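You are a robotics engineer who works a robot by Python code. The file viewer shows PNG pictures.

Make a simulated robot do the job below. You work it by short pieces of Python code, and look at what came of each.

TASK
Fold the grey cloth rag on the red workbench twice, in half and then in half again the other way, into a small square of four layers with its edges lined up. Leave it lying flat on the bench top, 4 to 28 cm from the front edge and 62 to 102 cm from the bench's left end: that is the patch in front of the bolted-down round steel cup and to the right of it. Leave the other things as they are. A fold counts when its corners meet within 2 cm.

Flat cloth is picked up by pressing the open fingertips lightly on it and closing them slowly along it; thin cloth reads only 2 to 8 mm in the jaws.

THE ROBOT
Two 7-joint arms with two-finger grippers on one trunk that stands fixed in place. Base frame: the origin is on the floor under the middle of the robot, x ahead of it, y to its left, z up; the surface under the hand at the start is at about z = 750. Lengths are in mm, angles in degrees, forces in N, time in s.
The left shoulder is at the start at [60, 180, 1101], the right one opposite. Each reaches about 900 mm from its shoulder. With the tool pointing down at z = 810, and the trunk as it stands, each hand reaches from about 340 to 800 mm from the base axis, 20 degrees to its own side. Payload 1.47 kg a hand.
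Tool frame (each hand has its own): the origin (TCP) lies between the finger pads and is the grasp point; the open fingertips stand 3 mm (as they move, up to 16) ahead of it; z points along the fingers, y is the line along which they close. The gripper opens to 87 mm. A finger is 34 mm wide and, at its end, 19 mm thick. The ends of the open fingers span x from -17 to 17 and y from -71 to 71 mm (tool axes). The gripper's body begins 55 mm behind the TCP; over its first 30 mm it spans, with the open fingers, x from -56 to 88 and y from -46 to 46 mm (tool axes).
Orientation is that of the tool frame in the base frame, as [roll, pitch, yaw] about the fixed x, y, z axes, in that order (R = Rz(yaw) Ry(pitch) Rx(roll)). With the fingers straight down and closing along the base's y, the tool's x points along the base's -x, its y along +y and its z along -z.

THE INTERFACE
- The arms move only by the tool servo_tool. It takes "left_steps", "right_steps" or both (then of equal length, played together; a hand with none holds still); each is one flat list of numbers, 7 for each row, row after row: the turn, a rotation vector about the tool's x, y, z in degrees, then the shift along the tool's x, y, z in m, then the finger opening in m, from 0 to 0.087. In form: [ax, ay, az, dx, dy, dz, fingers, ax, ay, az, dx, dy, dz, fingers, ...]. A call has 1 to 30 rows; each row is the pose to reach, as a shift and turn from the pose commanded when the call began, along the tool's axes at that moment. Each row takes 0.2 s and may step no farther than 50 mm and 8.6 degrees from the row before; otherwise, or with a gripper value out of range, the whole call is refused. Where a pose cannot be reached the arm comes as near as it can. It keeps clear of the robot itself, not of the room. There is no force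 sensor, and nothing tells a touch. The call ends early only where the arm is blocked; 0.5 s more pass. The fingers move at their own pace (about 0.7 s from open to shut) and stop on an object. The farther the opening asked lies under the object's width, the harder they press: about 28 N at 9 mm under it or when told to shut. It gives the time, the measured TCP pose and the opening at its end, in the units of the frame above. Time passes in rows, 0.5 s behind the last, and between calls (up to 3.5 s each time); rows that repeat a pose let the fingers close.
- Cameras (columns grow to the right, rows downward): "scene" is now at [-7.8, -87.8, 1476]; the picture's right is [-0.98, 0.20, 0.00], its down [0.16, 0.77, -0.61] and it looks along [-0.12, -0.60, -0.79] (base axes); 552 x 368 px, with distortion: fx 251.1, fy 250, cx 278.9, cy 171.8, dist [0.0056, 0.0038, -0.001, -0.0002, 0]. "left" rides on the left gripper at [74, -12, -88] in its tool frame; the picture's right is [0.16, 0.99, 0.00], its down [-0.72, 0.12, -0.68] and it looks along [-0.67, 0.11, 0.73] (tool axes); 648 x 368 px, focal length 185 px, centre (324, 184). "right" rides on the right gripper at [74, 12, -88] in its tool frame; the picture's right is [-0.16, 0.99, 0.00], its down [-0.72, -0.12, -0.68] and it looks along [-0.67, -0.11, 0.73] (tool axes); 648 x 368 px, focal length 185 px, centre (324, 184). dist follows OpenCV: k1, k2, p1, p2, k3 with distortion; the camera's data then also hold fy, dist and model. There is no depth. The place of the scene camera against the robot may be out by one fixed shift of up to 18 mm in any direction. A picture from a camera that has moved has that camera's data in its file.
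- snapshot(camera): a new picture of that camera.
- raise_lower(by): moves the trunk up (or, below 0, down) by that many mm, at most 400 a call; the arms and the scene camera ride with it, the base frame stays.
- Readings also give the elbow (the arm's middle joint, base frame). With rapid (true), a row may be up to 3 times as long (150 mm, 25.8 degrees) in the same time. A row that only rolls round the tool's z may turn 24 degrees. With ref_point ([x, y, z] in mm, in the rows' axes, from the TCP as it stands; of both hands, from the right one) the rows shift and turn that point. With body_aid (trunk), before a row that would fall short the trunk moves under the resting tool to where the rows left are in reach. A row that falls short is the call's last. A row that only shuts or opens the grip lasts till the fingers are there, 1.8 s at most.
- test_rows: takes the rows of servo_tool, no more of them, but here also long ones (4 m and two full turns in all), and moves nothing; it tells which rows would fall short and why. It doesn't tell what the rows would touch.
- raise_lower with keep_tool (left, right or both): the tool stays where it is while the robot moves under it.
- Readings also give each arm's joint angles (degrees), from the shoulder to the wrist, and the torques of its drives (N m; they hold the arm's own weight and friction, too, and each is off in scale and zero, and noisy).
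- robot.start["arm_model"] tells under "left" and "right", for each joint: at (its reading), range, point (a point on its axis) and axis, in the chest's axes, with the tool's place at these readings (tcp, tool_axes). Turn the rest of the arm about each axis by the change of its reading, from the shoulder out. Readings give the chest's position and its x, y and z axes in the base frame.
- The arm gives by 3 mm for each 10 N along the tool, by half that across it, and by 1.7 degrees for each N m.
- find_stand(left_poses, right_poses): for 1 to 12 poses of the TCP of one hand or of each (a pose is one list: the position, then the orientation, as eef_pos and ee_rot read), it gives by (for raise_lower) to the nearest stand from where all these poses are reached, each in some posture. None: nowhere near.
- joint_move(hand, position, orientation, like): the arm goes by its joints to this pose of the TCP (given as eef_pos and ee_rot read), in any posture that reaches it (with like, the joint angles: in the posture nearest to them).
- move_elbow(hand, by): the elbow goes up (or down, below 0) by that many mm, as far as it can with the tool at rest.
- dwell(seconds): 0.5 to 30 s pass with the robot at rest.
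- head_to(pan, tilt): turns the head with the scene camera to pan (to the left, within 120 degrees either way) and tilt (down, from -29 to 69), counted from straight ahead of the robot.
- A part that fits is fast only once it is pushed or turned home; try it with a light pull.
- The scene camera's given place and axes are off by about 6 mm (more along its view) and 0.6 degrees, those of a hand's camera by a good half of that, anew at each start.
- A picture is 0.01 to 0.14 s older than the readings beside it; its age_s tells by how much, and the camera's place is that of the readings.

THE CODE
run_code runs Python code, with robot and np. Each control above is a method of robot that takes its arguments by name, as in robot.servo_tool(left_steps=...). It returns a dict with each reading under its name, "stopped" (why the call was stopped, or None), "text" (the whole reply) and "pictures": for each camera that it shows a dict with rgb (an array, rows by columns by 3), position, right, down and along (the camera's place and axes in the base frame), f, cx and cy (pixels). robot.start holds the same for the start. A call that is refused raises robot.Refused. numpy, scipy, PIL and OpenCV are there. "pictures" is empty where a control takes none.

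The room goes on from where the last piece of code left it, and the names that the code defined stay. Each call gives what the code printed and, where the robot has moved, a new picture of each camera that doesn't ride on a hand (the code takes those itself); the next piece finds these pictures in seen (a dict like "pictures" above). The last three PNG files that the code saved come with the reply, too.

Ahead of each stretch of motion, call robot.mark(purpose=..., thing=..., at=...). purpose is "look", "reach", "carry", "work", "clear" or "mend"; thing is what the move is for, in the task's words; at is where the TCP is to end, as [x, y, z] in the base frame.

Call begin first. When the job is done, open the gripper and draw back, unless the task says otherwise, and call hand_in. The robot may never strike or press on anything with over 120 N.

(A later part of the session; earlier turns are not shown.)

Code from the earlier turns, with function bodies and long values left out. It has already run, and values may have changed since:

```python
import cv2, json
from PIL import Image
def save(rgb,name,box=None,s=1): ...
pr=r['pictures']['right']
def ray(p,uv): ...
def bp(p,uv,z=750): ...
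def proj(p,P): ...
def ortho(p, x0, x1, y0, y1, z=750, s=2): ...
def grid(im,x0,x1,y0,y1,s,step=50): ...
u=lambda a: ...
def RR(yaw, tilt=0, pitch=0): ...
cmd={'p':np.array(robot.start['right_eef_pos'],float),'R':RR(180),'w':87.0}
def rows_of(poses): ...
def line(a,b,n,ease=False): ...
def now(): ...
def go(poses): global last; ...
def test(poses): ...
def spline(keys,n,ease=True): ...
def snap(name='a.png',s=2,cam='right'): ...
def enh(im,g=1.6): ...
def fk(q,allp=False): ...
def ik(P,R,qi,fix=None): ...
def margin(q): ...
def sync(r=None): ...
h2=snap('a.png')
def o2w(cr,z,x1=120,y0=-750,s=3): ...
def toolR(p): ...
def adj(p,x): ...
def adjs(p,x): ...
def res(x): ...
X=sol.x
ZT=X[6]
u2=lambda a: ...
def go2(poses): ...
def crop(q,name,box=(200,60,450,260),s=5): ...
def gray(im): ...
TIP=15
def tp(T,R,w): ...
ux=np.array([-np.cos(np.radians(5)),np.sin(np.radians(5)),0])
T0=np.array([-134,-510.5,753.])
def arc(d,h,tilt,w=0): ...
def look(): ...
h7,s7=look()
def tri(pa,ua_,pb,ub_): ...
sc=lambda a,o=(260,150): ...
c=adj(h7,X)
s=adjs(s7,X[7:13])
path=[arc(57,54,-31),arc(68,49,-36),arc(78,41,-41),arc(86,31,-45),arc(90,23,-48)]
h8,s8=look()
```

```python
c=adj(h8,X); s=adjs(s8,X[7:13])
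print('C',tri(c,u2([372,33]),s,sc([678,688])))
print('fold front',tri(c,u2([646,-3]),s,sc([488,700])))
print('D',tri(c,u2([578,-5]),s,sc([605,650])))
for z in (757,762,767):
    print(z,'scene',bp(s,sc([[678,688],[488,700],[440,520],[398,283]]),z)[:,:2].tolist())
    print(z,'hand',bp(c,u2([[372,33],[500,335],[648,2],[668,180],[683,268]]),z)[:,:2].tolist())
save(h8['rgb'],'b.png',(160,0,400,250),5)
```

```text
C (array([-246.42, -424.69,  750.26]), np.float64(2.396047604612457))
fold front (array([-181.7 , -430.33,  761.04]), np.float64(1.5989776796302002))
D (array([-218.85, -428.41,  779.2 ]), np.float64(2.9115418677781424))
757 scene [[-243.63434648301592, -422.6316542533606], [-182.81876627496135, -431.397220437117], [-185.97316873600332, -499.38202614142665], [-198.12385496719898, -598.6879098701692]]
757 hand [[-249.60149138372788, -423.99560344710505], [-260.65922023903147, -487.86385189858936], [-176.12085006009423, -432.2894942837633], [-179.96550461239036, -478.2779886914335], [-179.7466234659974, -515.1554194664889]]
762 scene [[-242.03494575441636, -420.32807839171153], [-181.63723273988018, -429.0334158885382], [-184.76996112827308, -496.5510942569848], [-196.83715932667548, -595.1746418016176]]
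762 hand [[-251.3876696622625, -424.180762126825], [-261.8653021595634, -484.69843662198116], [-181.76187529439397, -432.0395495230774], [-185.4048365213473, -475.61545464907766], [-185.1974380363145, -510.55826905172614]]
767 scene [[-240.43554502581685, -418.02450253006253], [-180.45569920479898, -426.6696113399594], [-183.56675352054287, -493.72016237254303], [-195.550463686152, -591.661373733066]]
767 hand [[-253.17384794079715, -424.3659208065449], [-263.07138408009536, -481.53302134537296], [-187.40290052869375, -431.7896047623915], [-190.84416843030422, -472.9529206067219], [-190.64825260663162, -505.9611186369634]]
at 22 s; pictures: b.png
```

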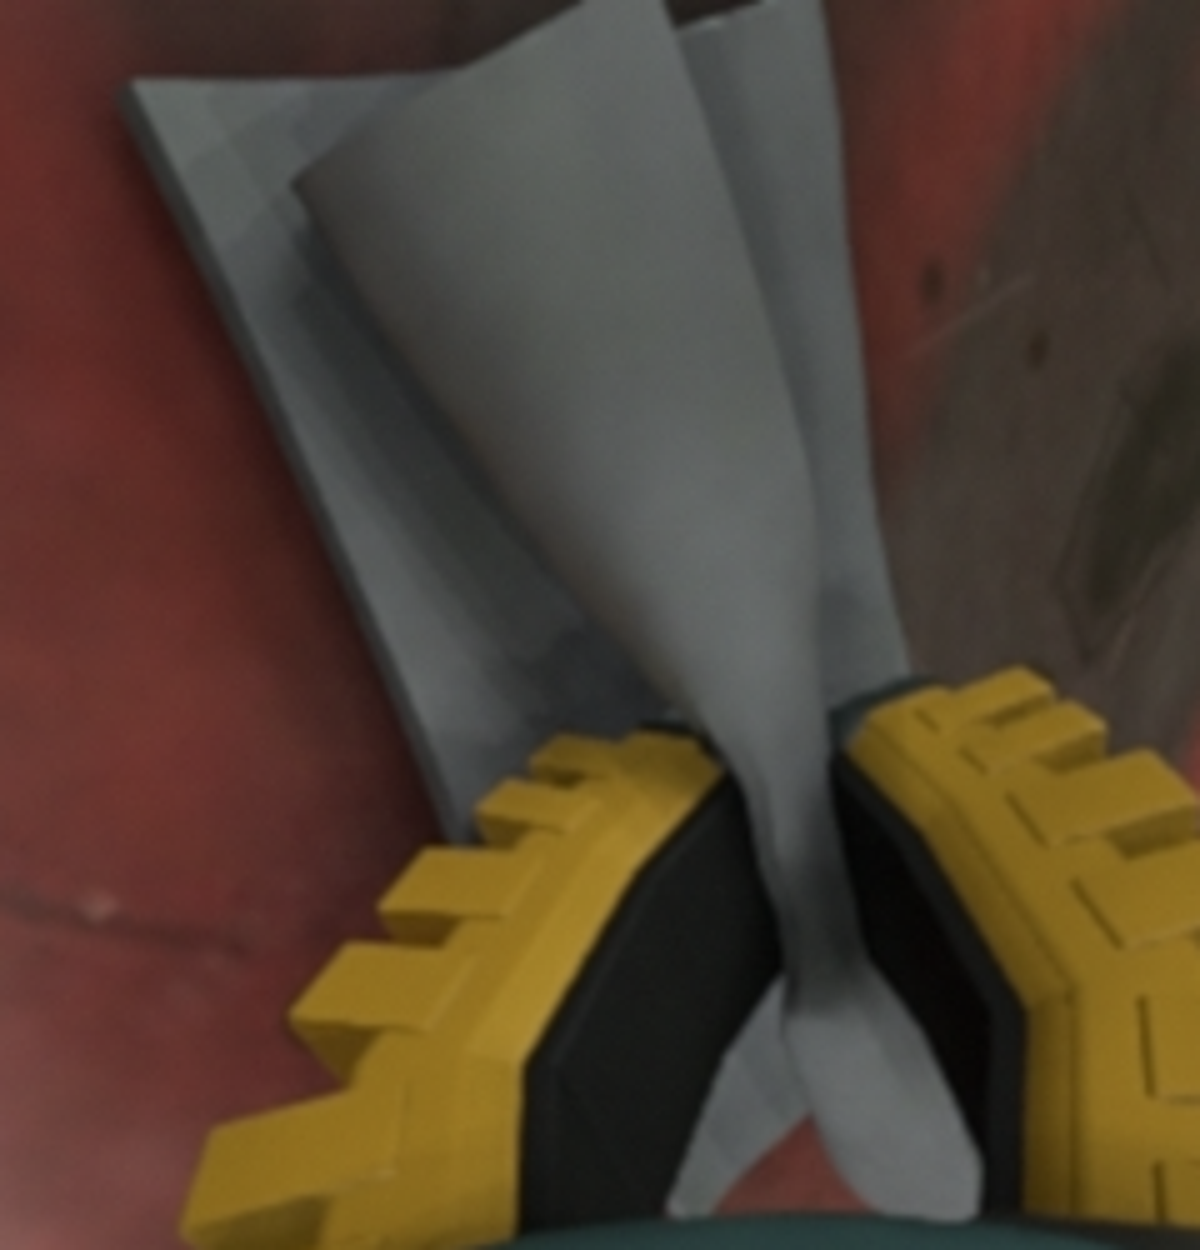

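```python
Rr=RR(85,-48); ty=Rr.as_matrix()[:,1]; Pb=cmd['p'].copy()
path=[(Pb+ty*(w-7)/2-ux*k,Rr,w) for w,k in [(14,0.5),(22,1),(30,1.5),(38,2)]]
robot.mark(purpose='work',thing='grey cloth rag',at=list(path[-1][0].round()))
r=go2(path)
h9,s9=look()
```

```text
stopped None t 22.9 cmd [-222.4 -502.8  797.6] got [-222.2, -503.1, 796.8] [132.4, -0.2, 84.9] w 40.2
  q [118.8, 59.1, -32.9, 88.4, 66.4, 92.3, -92.9] tau [5.97, -22.06, -4.31, -2.59, -0.51, 0.94, 0.12] elbow [-116.4, -497.5, 1154.4] chest [30.7, -0.1, 1100.6]
at 23 s; pictures: scene, a.png, c.png
```

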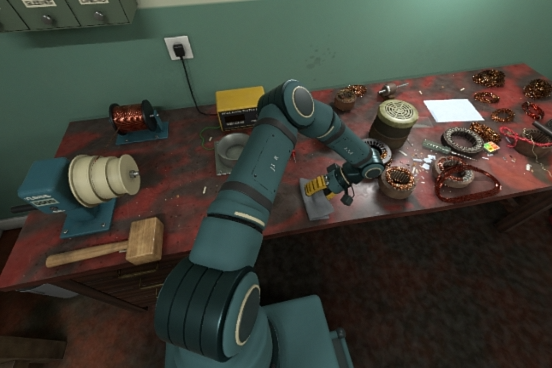

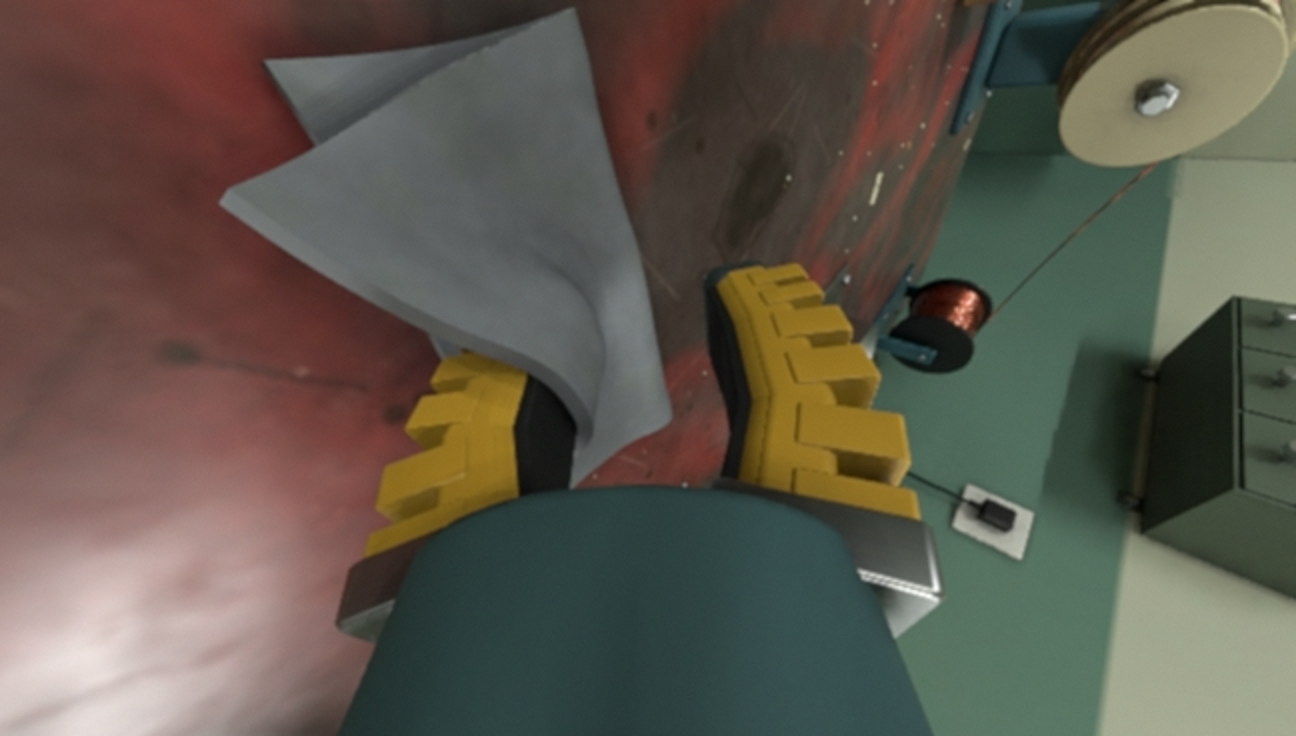

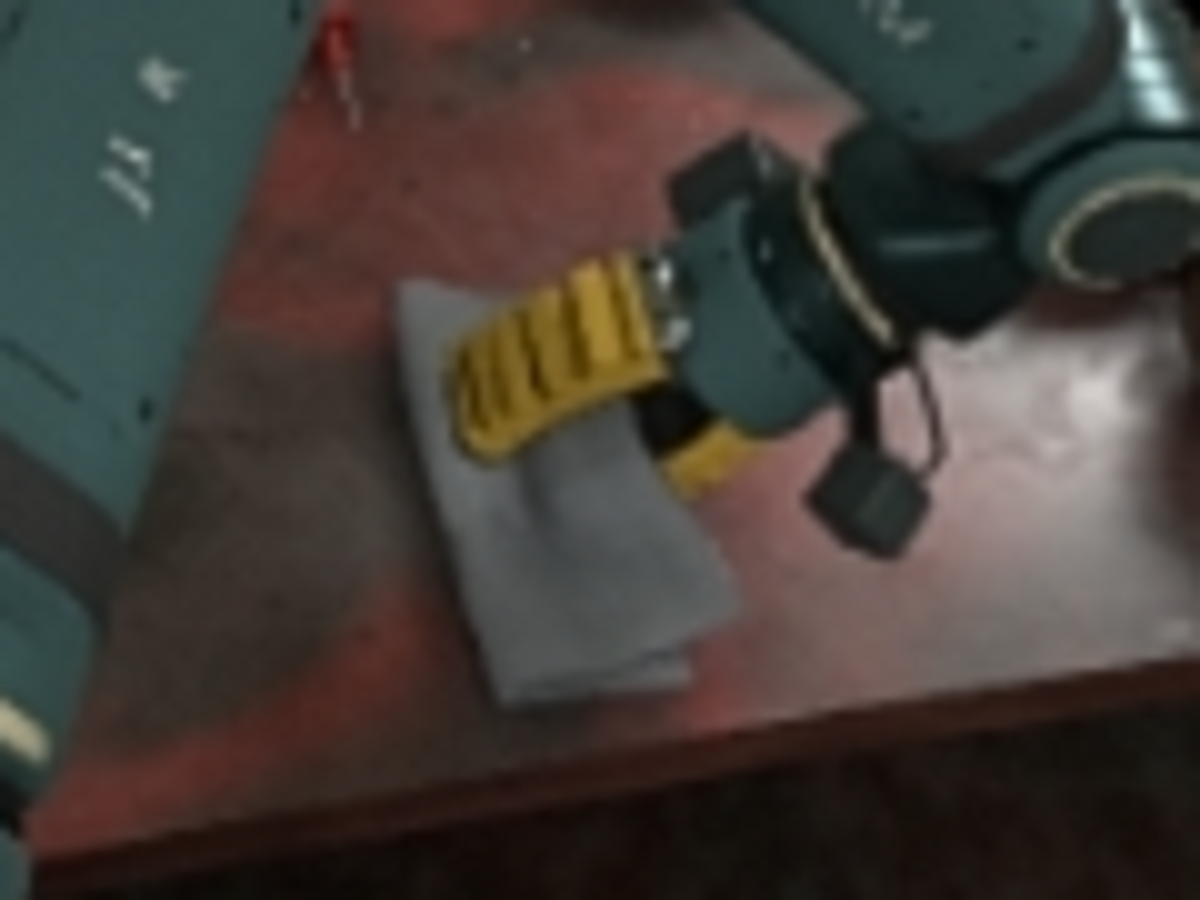

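```python
c=adj(h9,X); s=adjs(s9,X[7:13])
print('C',tri(c,u2([265,60]),s,sc([690,682])))
print('fold front',tri(c,u2([574,8]),s,sc([503,703])))
print('D',tri(c,u2([226,192]),s,sc([740,607])))
print('fold back',tri(c,u2([671,420]),s,sc([400,283])))
for z in (757,762):
    print(z,'scene',bp(s,sc([[690,682],[503,703],[445,520],[398,283]]),z)[:,:2].round().tolist())
    print(z,'hand',bp(c,u2([[265,60],[316,146],[440,358],[574,8],[615,180],[645,290],[671,420]]),z)[:,:2].round().tolist())
for z in (785,790,795,800): print(z,bp(c,u2([[420,325],[520,360],[585,430]]),z).round().tolist())
save(h9['rgb'],'b.png',(100,0,400,250),4)
```

```text
C (array([-251.31, -424.43,  751.78]), np.float64(4.745543122354903))
fold front (array([-185.85, -428.2 ,  761.15]), np.float64(1.6876733946378044))
D (array([-271.  , -438.33,  769.1 ]), np.float64(6.165670429542339))
fold back (array([-197.47, -593.09,  767.32]), np.float64(3.8024581107455693))
757 scene [[-248.0, -424.0], [-187.0, -429.0], [-188.0, -499.0], [-198.0, -599.0]]
757 hand [[-254.0, -423.0], [-256.0, -436.0], [-265.0, -489.0], [-182.0, -429.0], [-183.0, -473.0], [-183.0, -521.0], [-190.0, -614.0]]
762 scene [[-246.0, -421.0], [-186.0, -427.0], [-186.0, -496.0], [-197.0, -595.0]]
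762 hand [[-255.0, -423.0], [-257.0, -436.0], [-265.0, -486.0], [-186.0, -429.0], [-188.0, -471.0], [-187.0, -516.0], [-194.0, -605.0]]
785 [[-266.0, -465.0, 785.0], [-253.0, -487.0, 785.0], [-248.0, -526.0, 785.0]]
790 [[-266.0, -462.0, 790.0], [-254.0, -483.0, 790.0], [-250.0, -520.0, 790.0]]
795 [[-267.0, -460.0, 795.0], [-255.0, -479.0, 795.0], [-251.0, -513.0, 795.0]]
800 [[-267.0, -457.0, 800.0], [-257.0, -475.0, 800.0], [-253.0, -507.0, 800.0]]
at 23 s; pictures: b.png
```

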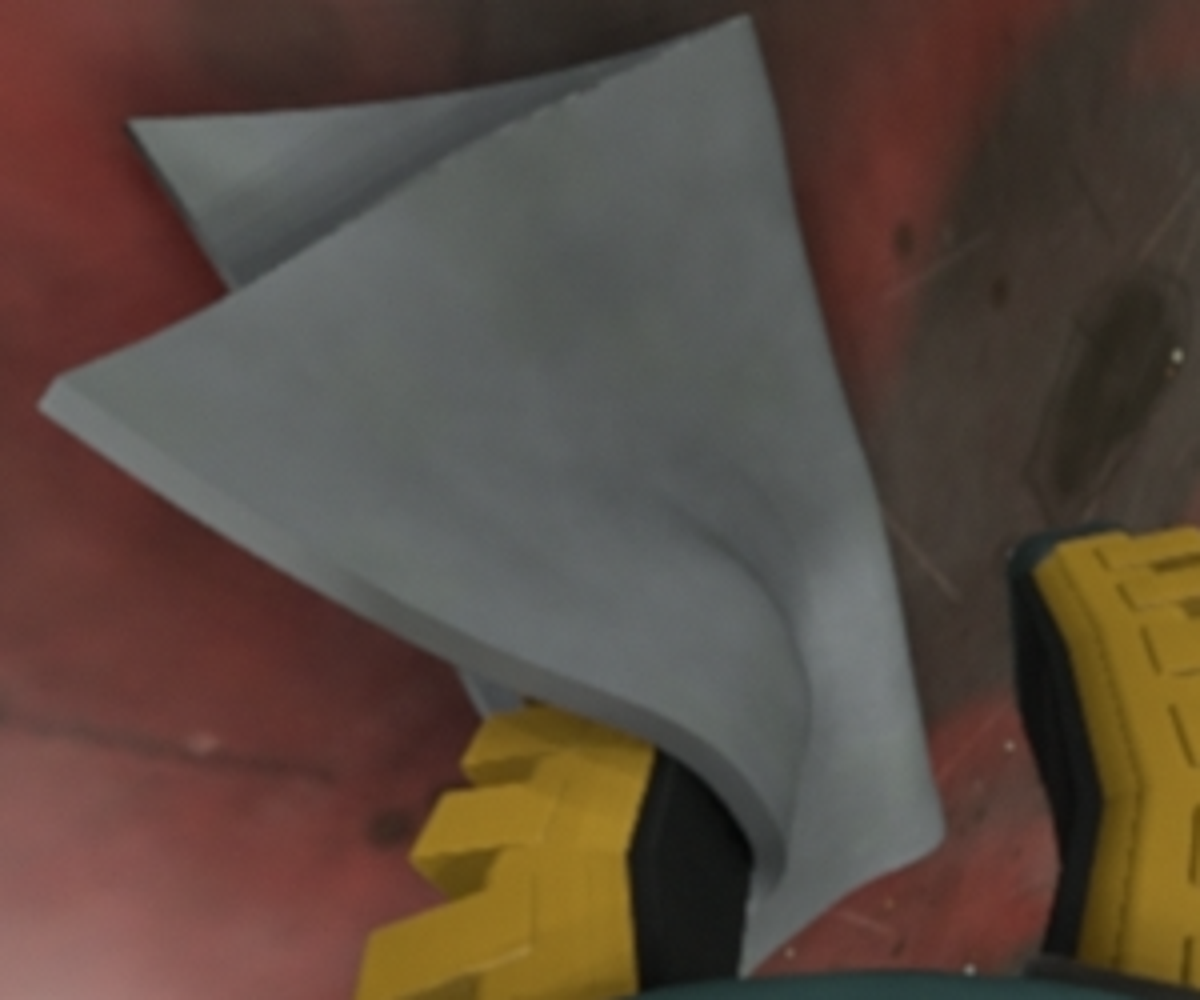

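```python
path=[(Pb+ty*(w-7)/2-ux*2,Rr,w) for w in (28,18,9)]+[(Pb-ux*2,Rr,0)]
def arc2(d,h,tilt,yaw,dy=0,w=0): return tp(T0+ux*d+[0,dy,h],RR(yaw,tilt),w)
path+=[arc2(83,25,-47,84,0.7),arc2(76,26,-46,83,1.4),arc2(70,25,-46,82,2)]
robot.mark(purpose='mend',thing='grey cloth rag',at=list(path[-1][0].round()))
r=go2(path)
h10,s10=look()
```

```text
stopped None t 24.8 cmd [-214.4 -500.9  788.4] got [-213.8, -502.4, 789.3] [134.1, -0.3, 81.9] w 0.0
  q [117.9, 58.4, -32.5, 91.8, 68.9, 89.0, -92.6] tau [6.51, -22.25, -4.26, -2.16, -0.54, 1.07, 0.17] elbow [-111.3, -494.9, 1155.3] chest [30.6, -0.2, 1100.6]
at 26 s; pictures: scene, a.png, c.png
```

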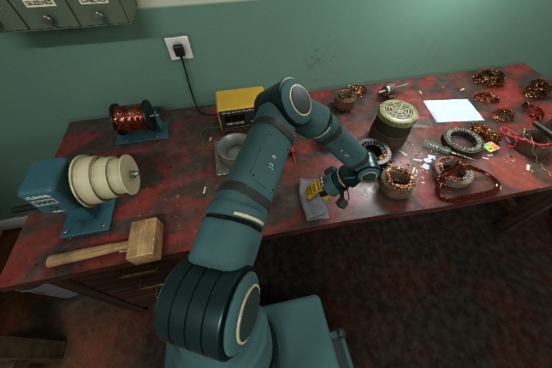

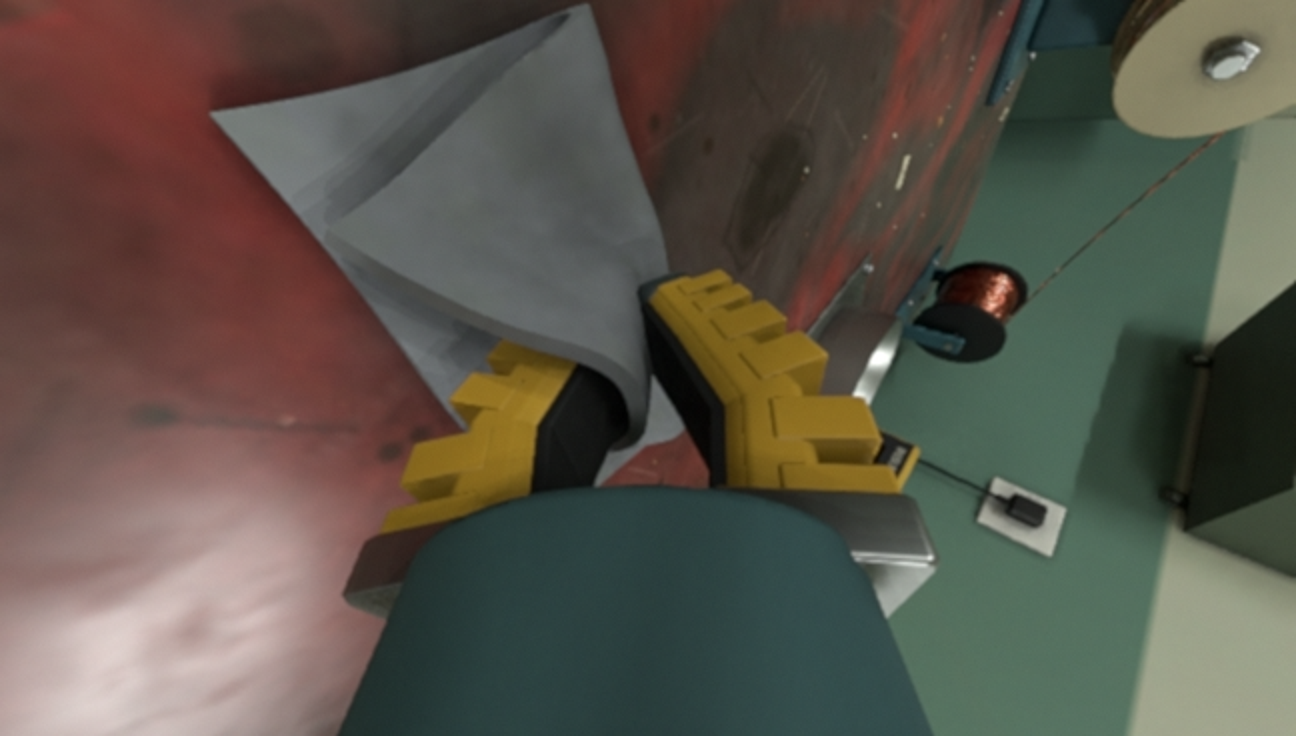

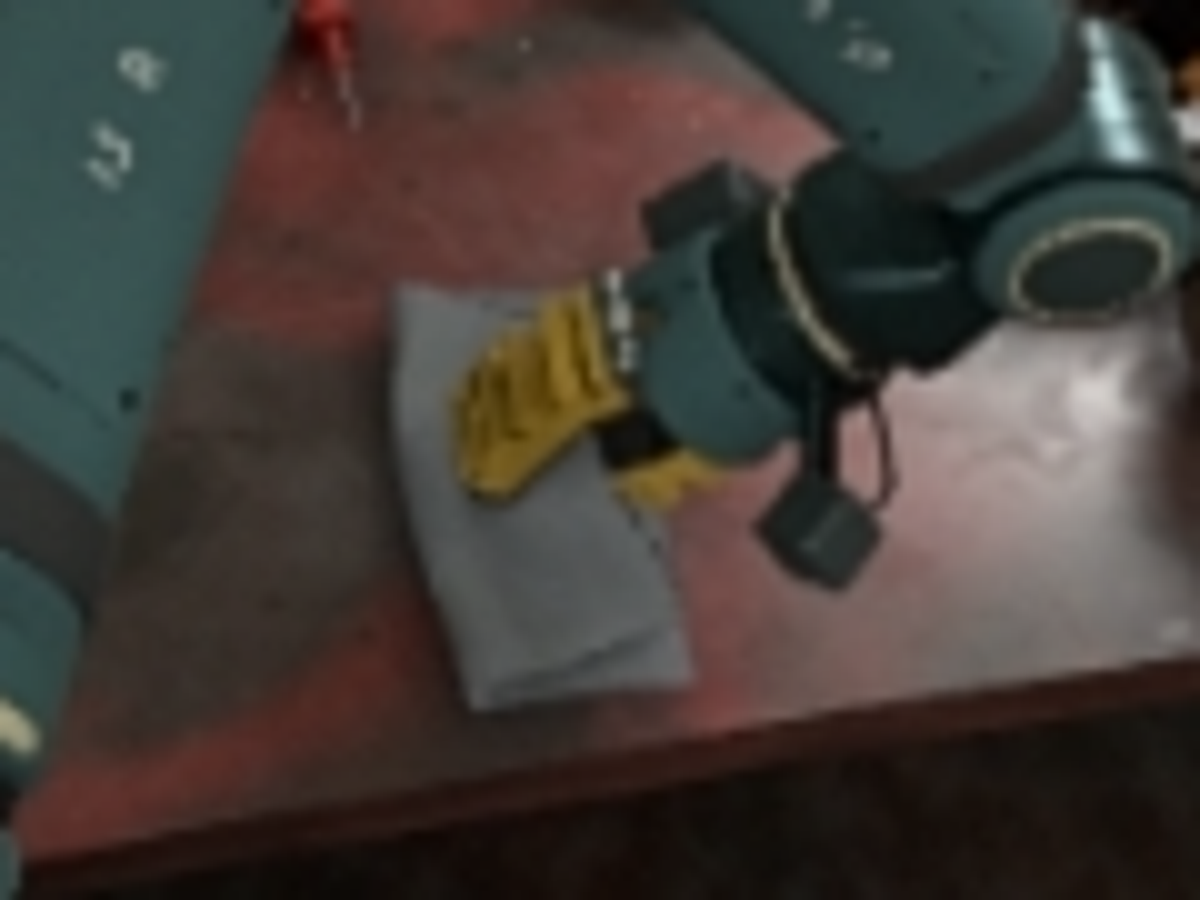

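```python
c=adj(h10,X); s=adjs(s10,X[7:13])
print('C',tri(c,u2([212,112]),s,sc([692,682])))
print('fold front',tri(c,u2([586,4]),s,sc([474,709])))
print('D',tri(c,u2([328,225]),s,sc([672,617])))
for z in (755,762):
    print(z,'scene',bp(s,sc([[692,682],[474,709],[415,540],[392,420],[395,287]]),z)[:,:2].round().tolist())
    print(z,'hand',bp(c,u2([[212,112],[330,255],[462,425],[586,4],[630,140],[666,260]]),z)[:,:2].round().tolist())
save(h10['rgb'],'b.png',(100,0,400,250),4)
```

```text
C (array([-253.64, -425.58,  749.02]), np.float64(5.895023497501847))
fold front (array([-177.06, -429.24,  758.37]), np.float64(1.2041076672499706))
D (array([-253.35, -447.24,  752.56]), np.float64(6.124127527837339))
755 scene [[-249.0, -425.0], [-178.0, -430.0], [-176.0, -495.0], [-181.0, -543.0], [-197.0, -599.0]]
755 hand [[-256.0, -424.0], [-259.0, -449.0], [-268.0, -505.0], [-174.0, -430.0], [-171.0, -463.0], [-169.0, -510.0]]
762 scene [[-247.0, -421.0], [-176.0, -427.0], [-175.0, -491.0], [-179.0, -539.0], [-195.0, -594.0]]
762 hand [[-256.0, -424.0], [-259.0, -447.0], [-267.0, -500.0], [-180.0, -430.0], [-177.0, -460.0], [-175.0, -504.0]]
at 26 s; pictures: b.png
```

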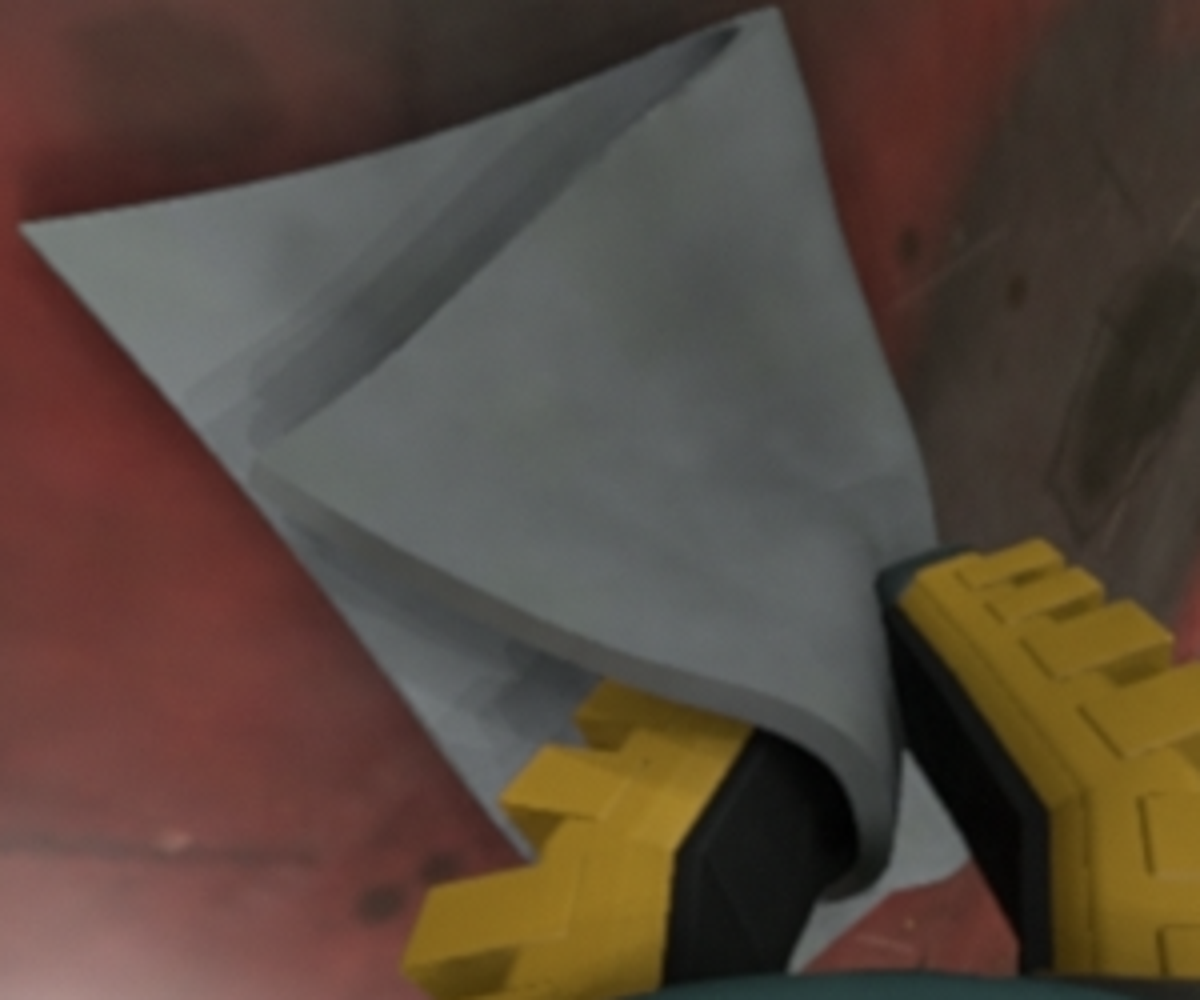

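```python
def low(d,h,tilt,yaw,w,dy=0):
    R=RR(yaw,tilt); Mx=R.as_matrix()
    L=T0+ux*d+[0,dy,h]
    return (L-TIP*Mx[:,2]+max(w,0)/2*Mx[:,1],R,w)
path=[low(73,22,-46,83.5,0,1),low(76,19,-46,85,0),low(76,18,-46,85,14),low(76,17,-45,85,28),low(78,16,-42,85,38),low(86,15,-35,85,40),low(95,14,-28,85,40)]
test(path)
robot.mark(purpose='clear',thing='grey cloth rag',at=list(path[-1][0].round()))
r=go2(path)
h11,s11=look()
```

```text
every row is in reach
stopped None t 31.2 cmd [-218.1 -503.1  789.6] got [-218.2, -503.7, 790.2] [152.1, 0.0, 85.3] w 45.2
  q [109.0, 52.1, -39.0, 100.8, 70.5, 72.4, -95.5] tau [5.13, -20.02, -4.67, -2.04, -0.37, 0.54, 0.15] elbow [-61.2, -514.6, 1189.9] chest [29.1, 0.5, 1099.3]
at 31 s; pictures: scene, a.png, c.png
```

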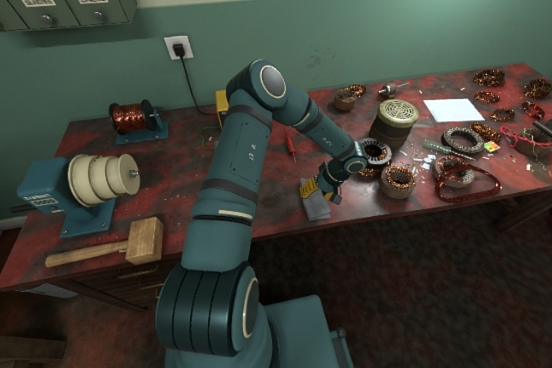

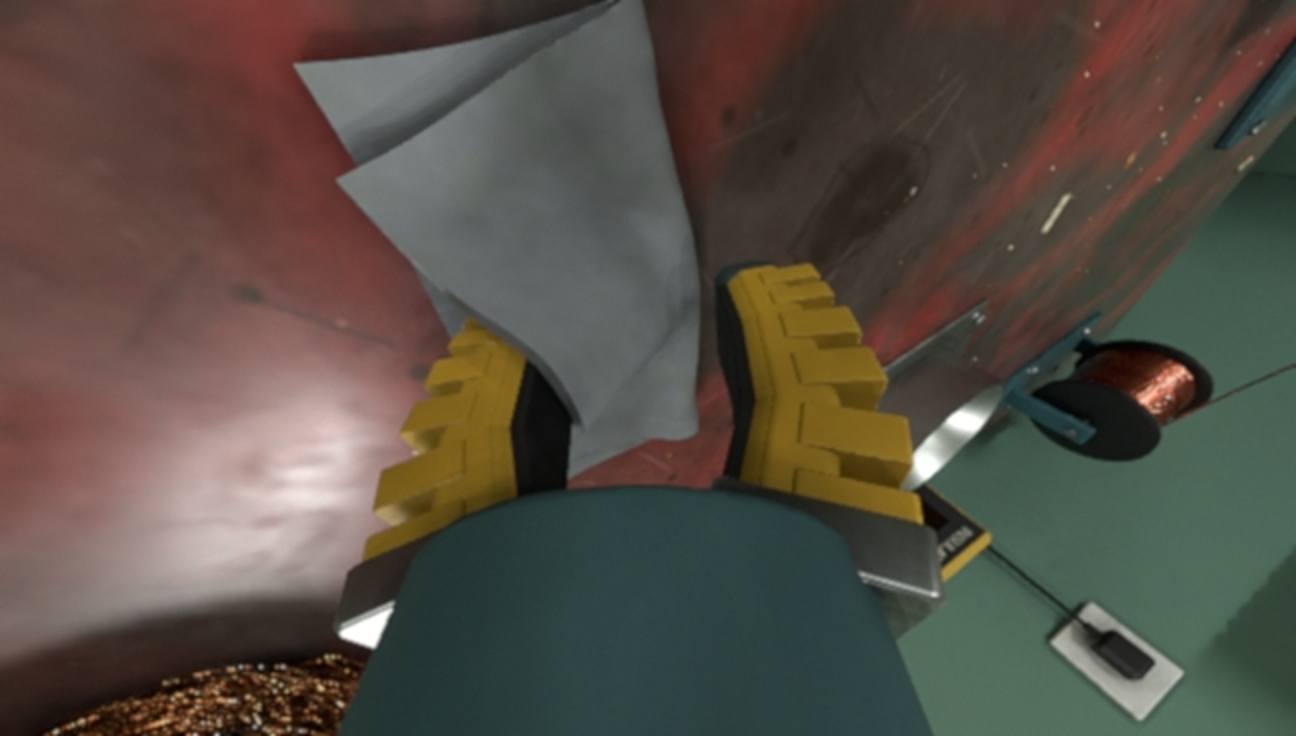

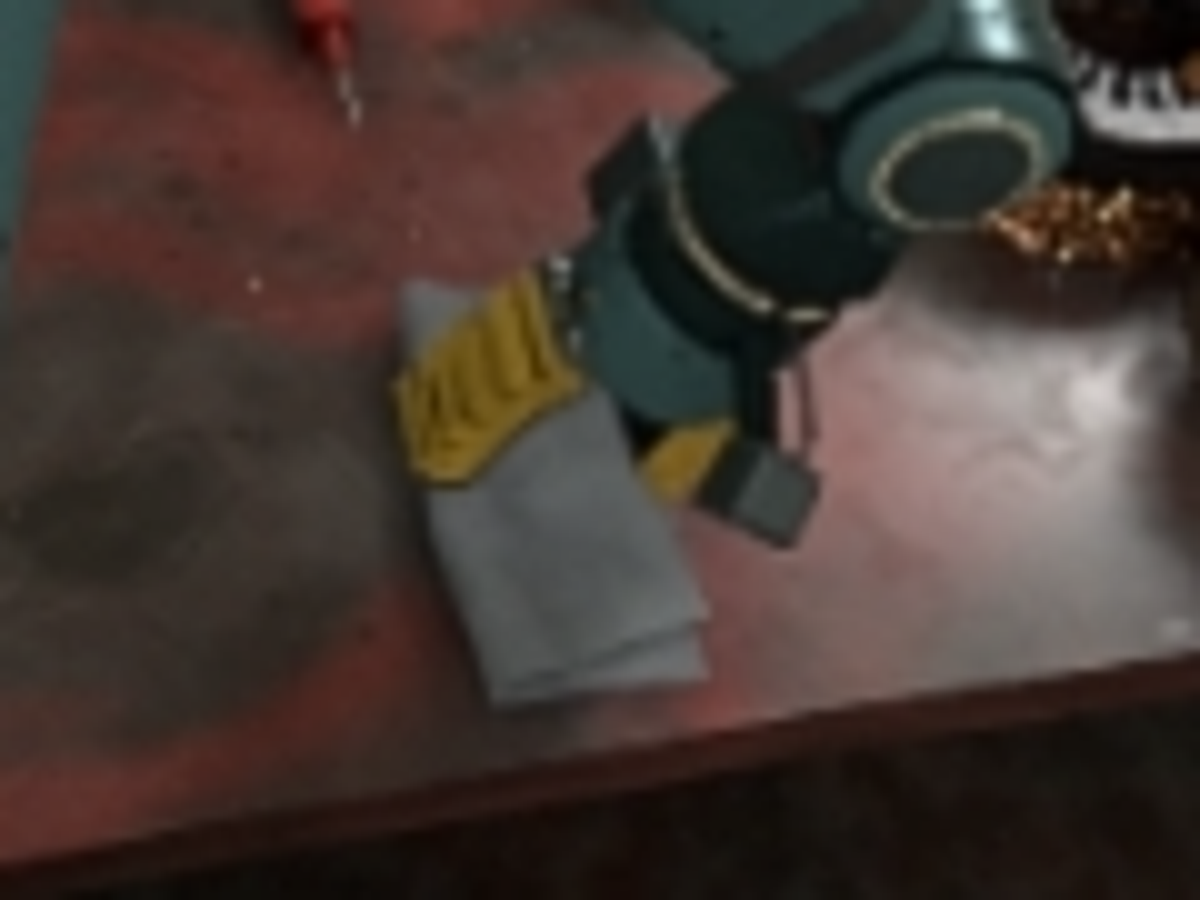

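```python
c=adj(h11,X); s=adjs(s11,X[7:13])
print('C',tri(c,u2([295,64]),s,sc([708,680])))
print('fold front',tri(c,u2([638,-3]),s,sc([493,705])))
print('D',tri(c,u2([336,180]),s,sc([709,613])))
print('fold back',tri(c,u2([698,432]),s,sc([403,282])))
for z in (755,762):
    print(z,'scene',bp(s,sc([[708,680],[709,613],[493,705],[430,530],[403,282]]),z)[:,:2].round().tolist())
    print(z,'hand',bp(c,u2([[295,64],[336,180],[450,335],[641,2],[680,180],[700,290],[698,432]]),z)[:,:2].round().tolist())
for z in (775,780,785,790): print(z,bp(c,u2([[450,292],[530,355],[583,425]]),z).round().tolist())
save(h11['rgb'],'b.png',(120,0,400,250),4)
```

```text
C (array([-257.89, -425.16,  750.13]), np.float64(4.358891809387975))
fold front (array([-182.95, -429.89,  756.86]), np.float64(2.5451921576376537))
D (array([-263.99, -444.67,  757.87]), np.float64(4.751550214572558))
fold back (array([-197.84, -590.43,  769.99]), np.float64(4.101608654060738))
755 scene [[-254.0, -424.0], [-263.0, -447.0], [-184.0, -430.0], [-182.0, -497.0], [-200.0, -599.0]]
755 hand [[-259.0, -425.0], [-267.0, -444.0], [-269.0, -492.0], [-181.0, -432.0], [-178.0, -477.0], [-176.0, -523.0], [-192.0, -617.0]]
762 scene [[-252.0, -420.0], [-260.0, -443.0], [-182.0, -426.0], [-180.0, -493.0], [-198.0, -594.0]]
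762 hand [[-258.0, -425.0], [-265.0, -443.0], [-267.0, -488.0], [-184.0, -432.0], [-181.0, -474.0], [-180.0, -518.0], [-195.0, -606.0]]
775 [[-258.0, -471.0, 775.0], [-250.0, -499.0, 775.0], [-247.0, -538.0, 775.0]]
780 [[-257.0, -469.0, 780.0], [-249.0, -495.0, 780.0], [-247.0, -533.0, 780.0]]
785 [[-256.0, -467.0, 785.0], [-249.0, -492.0, 785.0], [-246.0, -527.0, 785.0]]
790 [[-256.0, -465.0, 790.0], [-249.0, -488.0, 790.0], [-246.0, -522.0, 790.0]]
at 31 s; pictures: b.png
```

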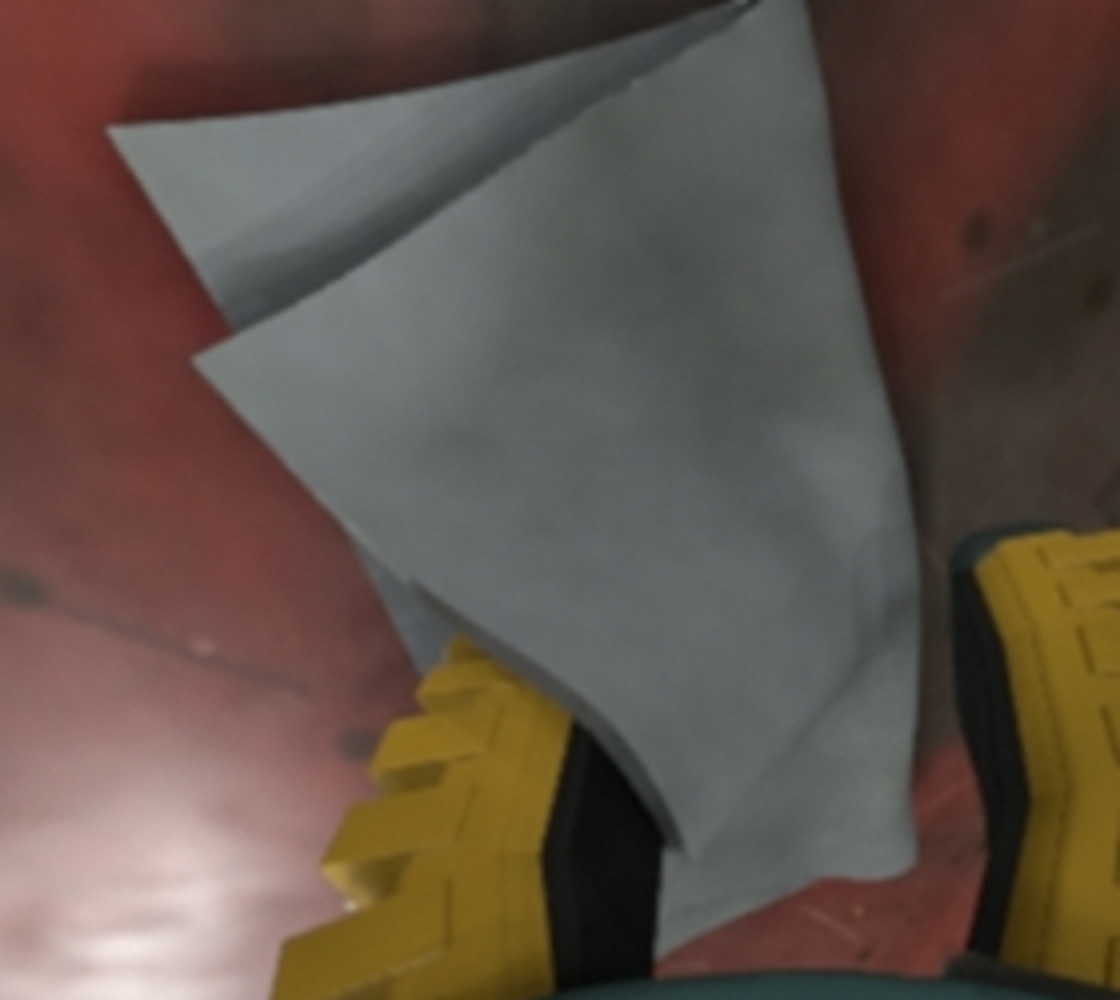

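```python
path=[low(104,13,-27,85,40),low(115,12,-26,85,40),low(127,13,-25,85,40),low(139,18,-22,85,40),low(146,34,-16,85,40),low(144,55,-9,85,40)]
test(path)
robot.mark(purpose='clear',thing='grey cloth rag',at=list(path[-1][0].round()))
r=go2(path)
h12,s12=look()
c=adj(h12,X); Image.fromarray(grid(enh(ortho(c,-340,-120,-630,-390,758,4)),-340,-120,-630,-390,4)).save('b.png')
```

```text
every row is in reach
stopped None t 33.0 cmd [-260.1 -499.5  825.9] got [-261.0, -498.8, 825.4] [171.0, -0.2, 85.1] w 41.5
  q [102.8, 46.0, -46.6, 106.2, 70.2, 57.4, -94.8] tau [4.8, -19.3, -5.49, -3.11, -0.53, 0.38, 0.21] elbow [-28.6, -513.5, 1228.2] chest [29.2, 0.3, 1099.3]
at 33 s; pictures: scene, a.png, c.png, b.png
```

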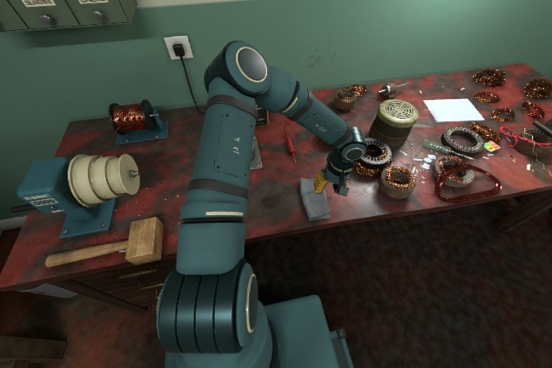

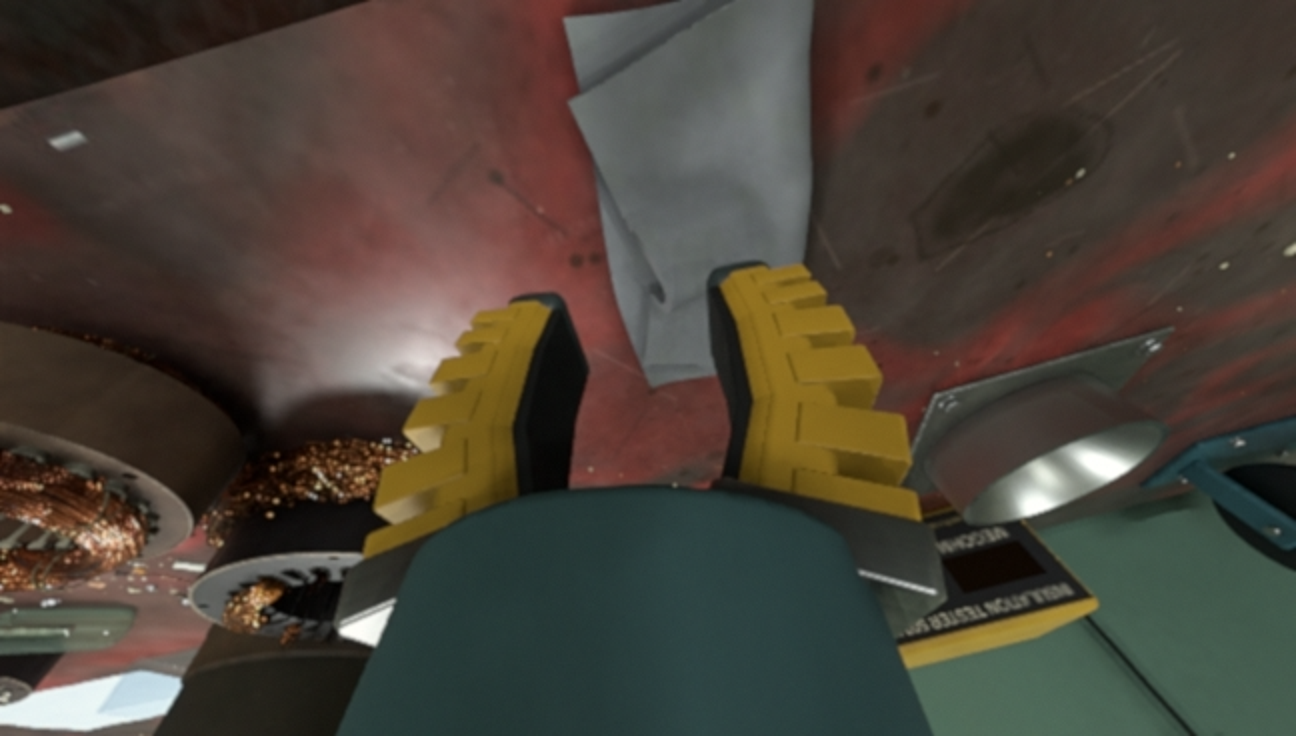

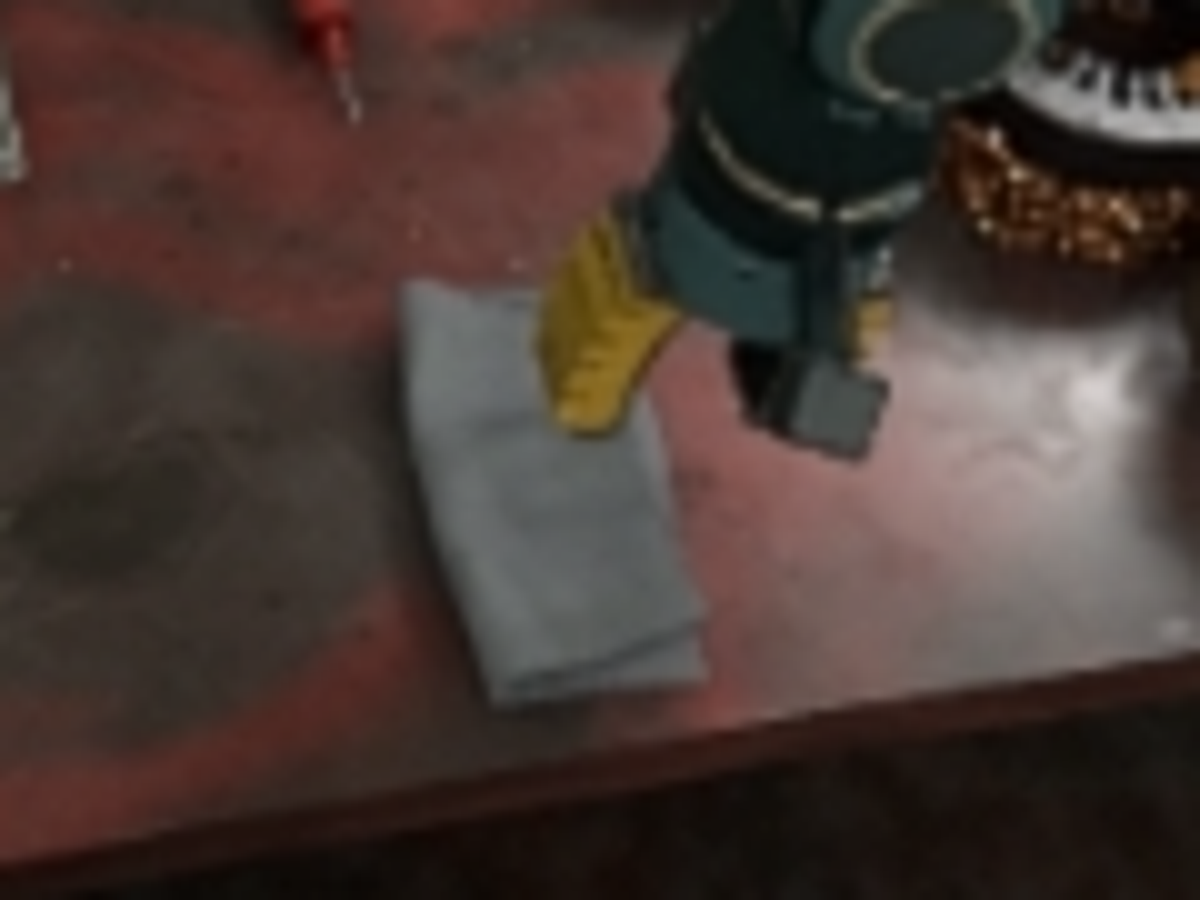

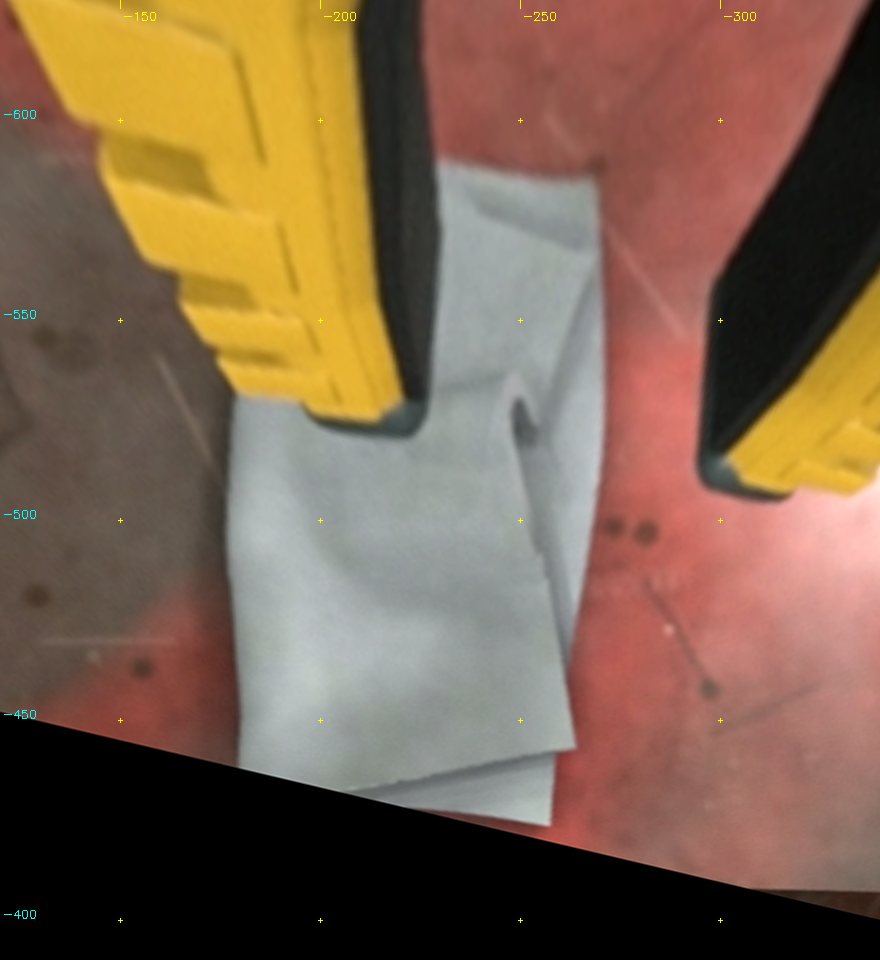

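```python
def tooltip(h,uv,xp):
    c=adj(h,X); Rt=toolR(h)
    o=np.array([74,12,-88.])+X[:3]; d=ray(c,[uv])[0]@Rt
    return o+d*((xp-o[0])/d[0])
for nm,h,uv in [('87 R',pr,(430,138.75)),('87 L',pr,(215.5,167.5)),('45 R',h11,(358.75,138.75)),('38 R',h2,(350.7,140.7)),('38 L',h2,(285,150.7)),('0 R',h10,(320,144.5))]:
    print(nm,tooltip(h,uv,14),tooltip(h,uv,10))
ims=[cv2.resize(enh(q['rgb'][115:195,190:460],1.8),None,fx=5,fy=5,interpolation=cv2.INTER_CUBIC) for q in (pr,h12,h7)]
Image.fromarray(np.vstack(ims)).save('a.png')
c=adj(h12,X); s=adjs(s12,X[7:13])
print('D',tri(c,u2([568,102]),s,sc([707,612])),'C',tri(c,u2([564,18]),s,sc([706,680])))
save(h12['rgb'],'b.png',(260,0,430,210),6)
```

```text
87 R [14.   59.03 -3.61] [10.   62.39  2.42]
87 L [ 14.   -59.31  -2.48] [ 10.   -64.45   3.62]
45 R [14.   24.36  6.34] [10.   25.23 13.08]
38 R [14.   19.69  5.52] [10.   20.23 12.2 ]
38 L [ 14.   -18.8    4.92] [ 10.   -21.02  11.56]
0 R [14.    2.01  6.18] [10.    1.28 12.91]
D (array([-262.21, -444.3 ,  758.75]), np.float64(3.4579145975350607)) C (array([-255.8 , -424.38,  751.7 ]), np.float64(2.849921313031059))
at 33 s; pictures: a.png, b.png
```

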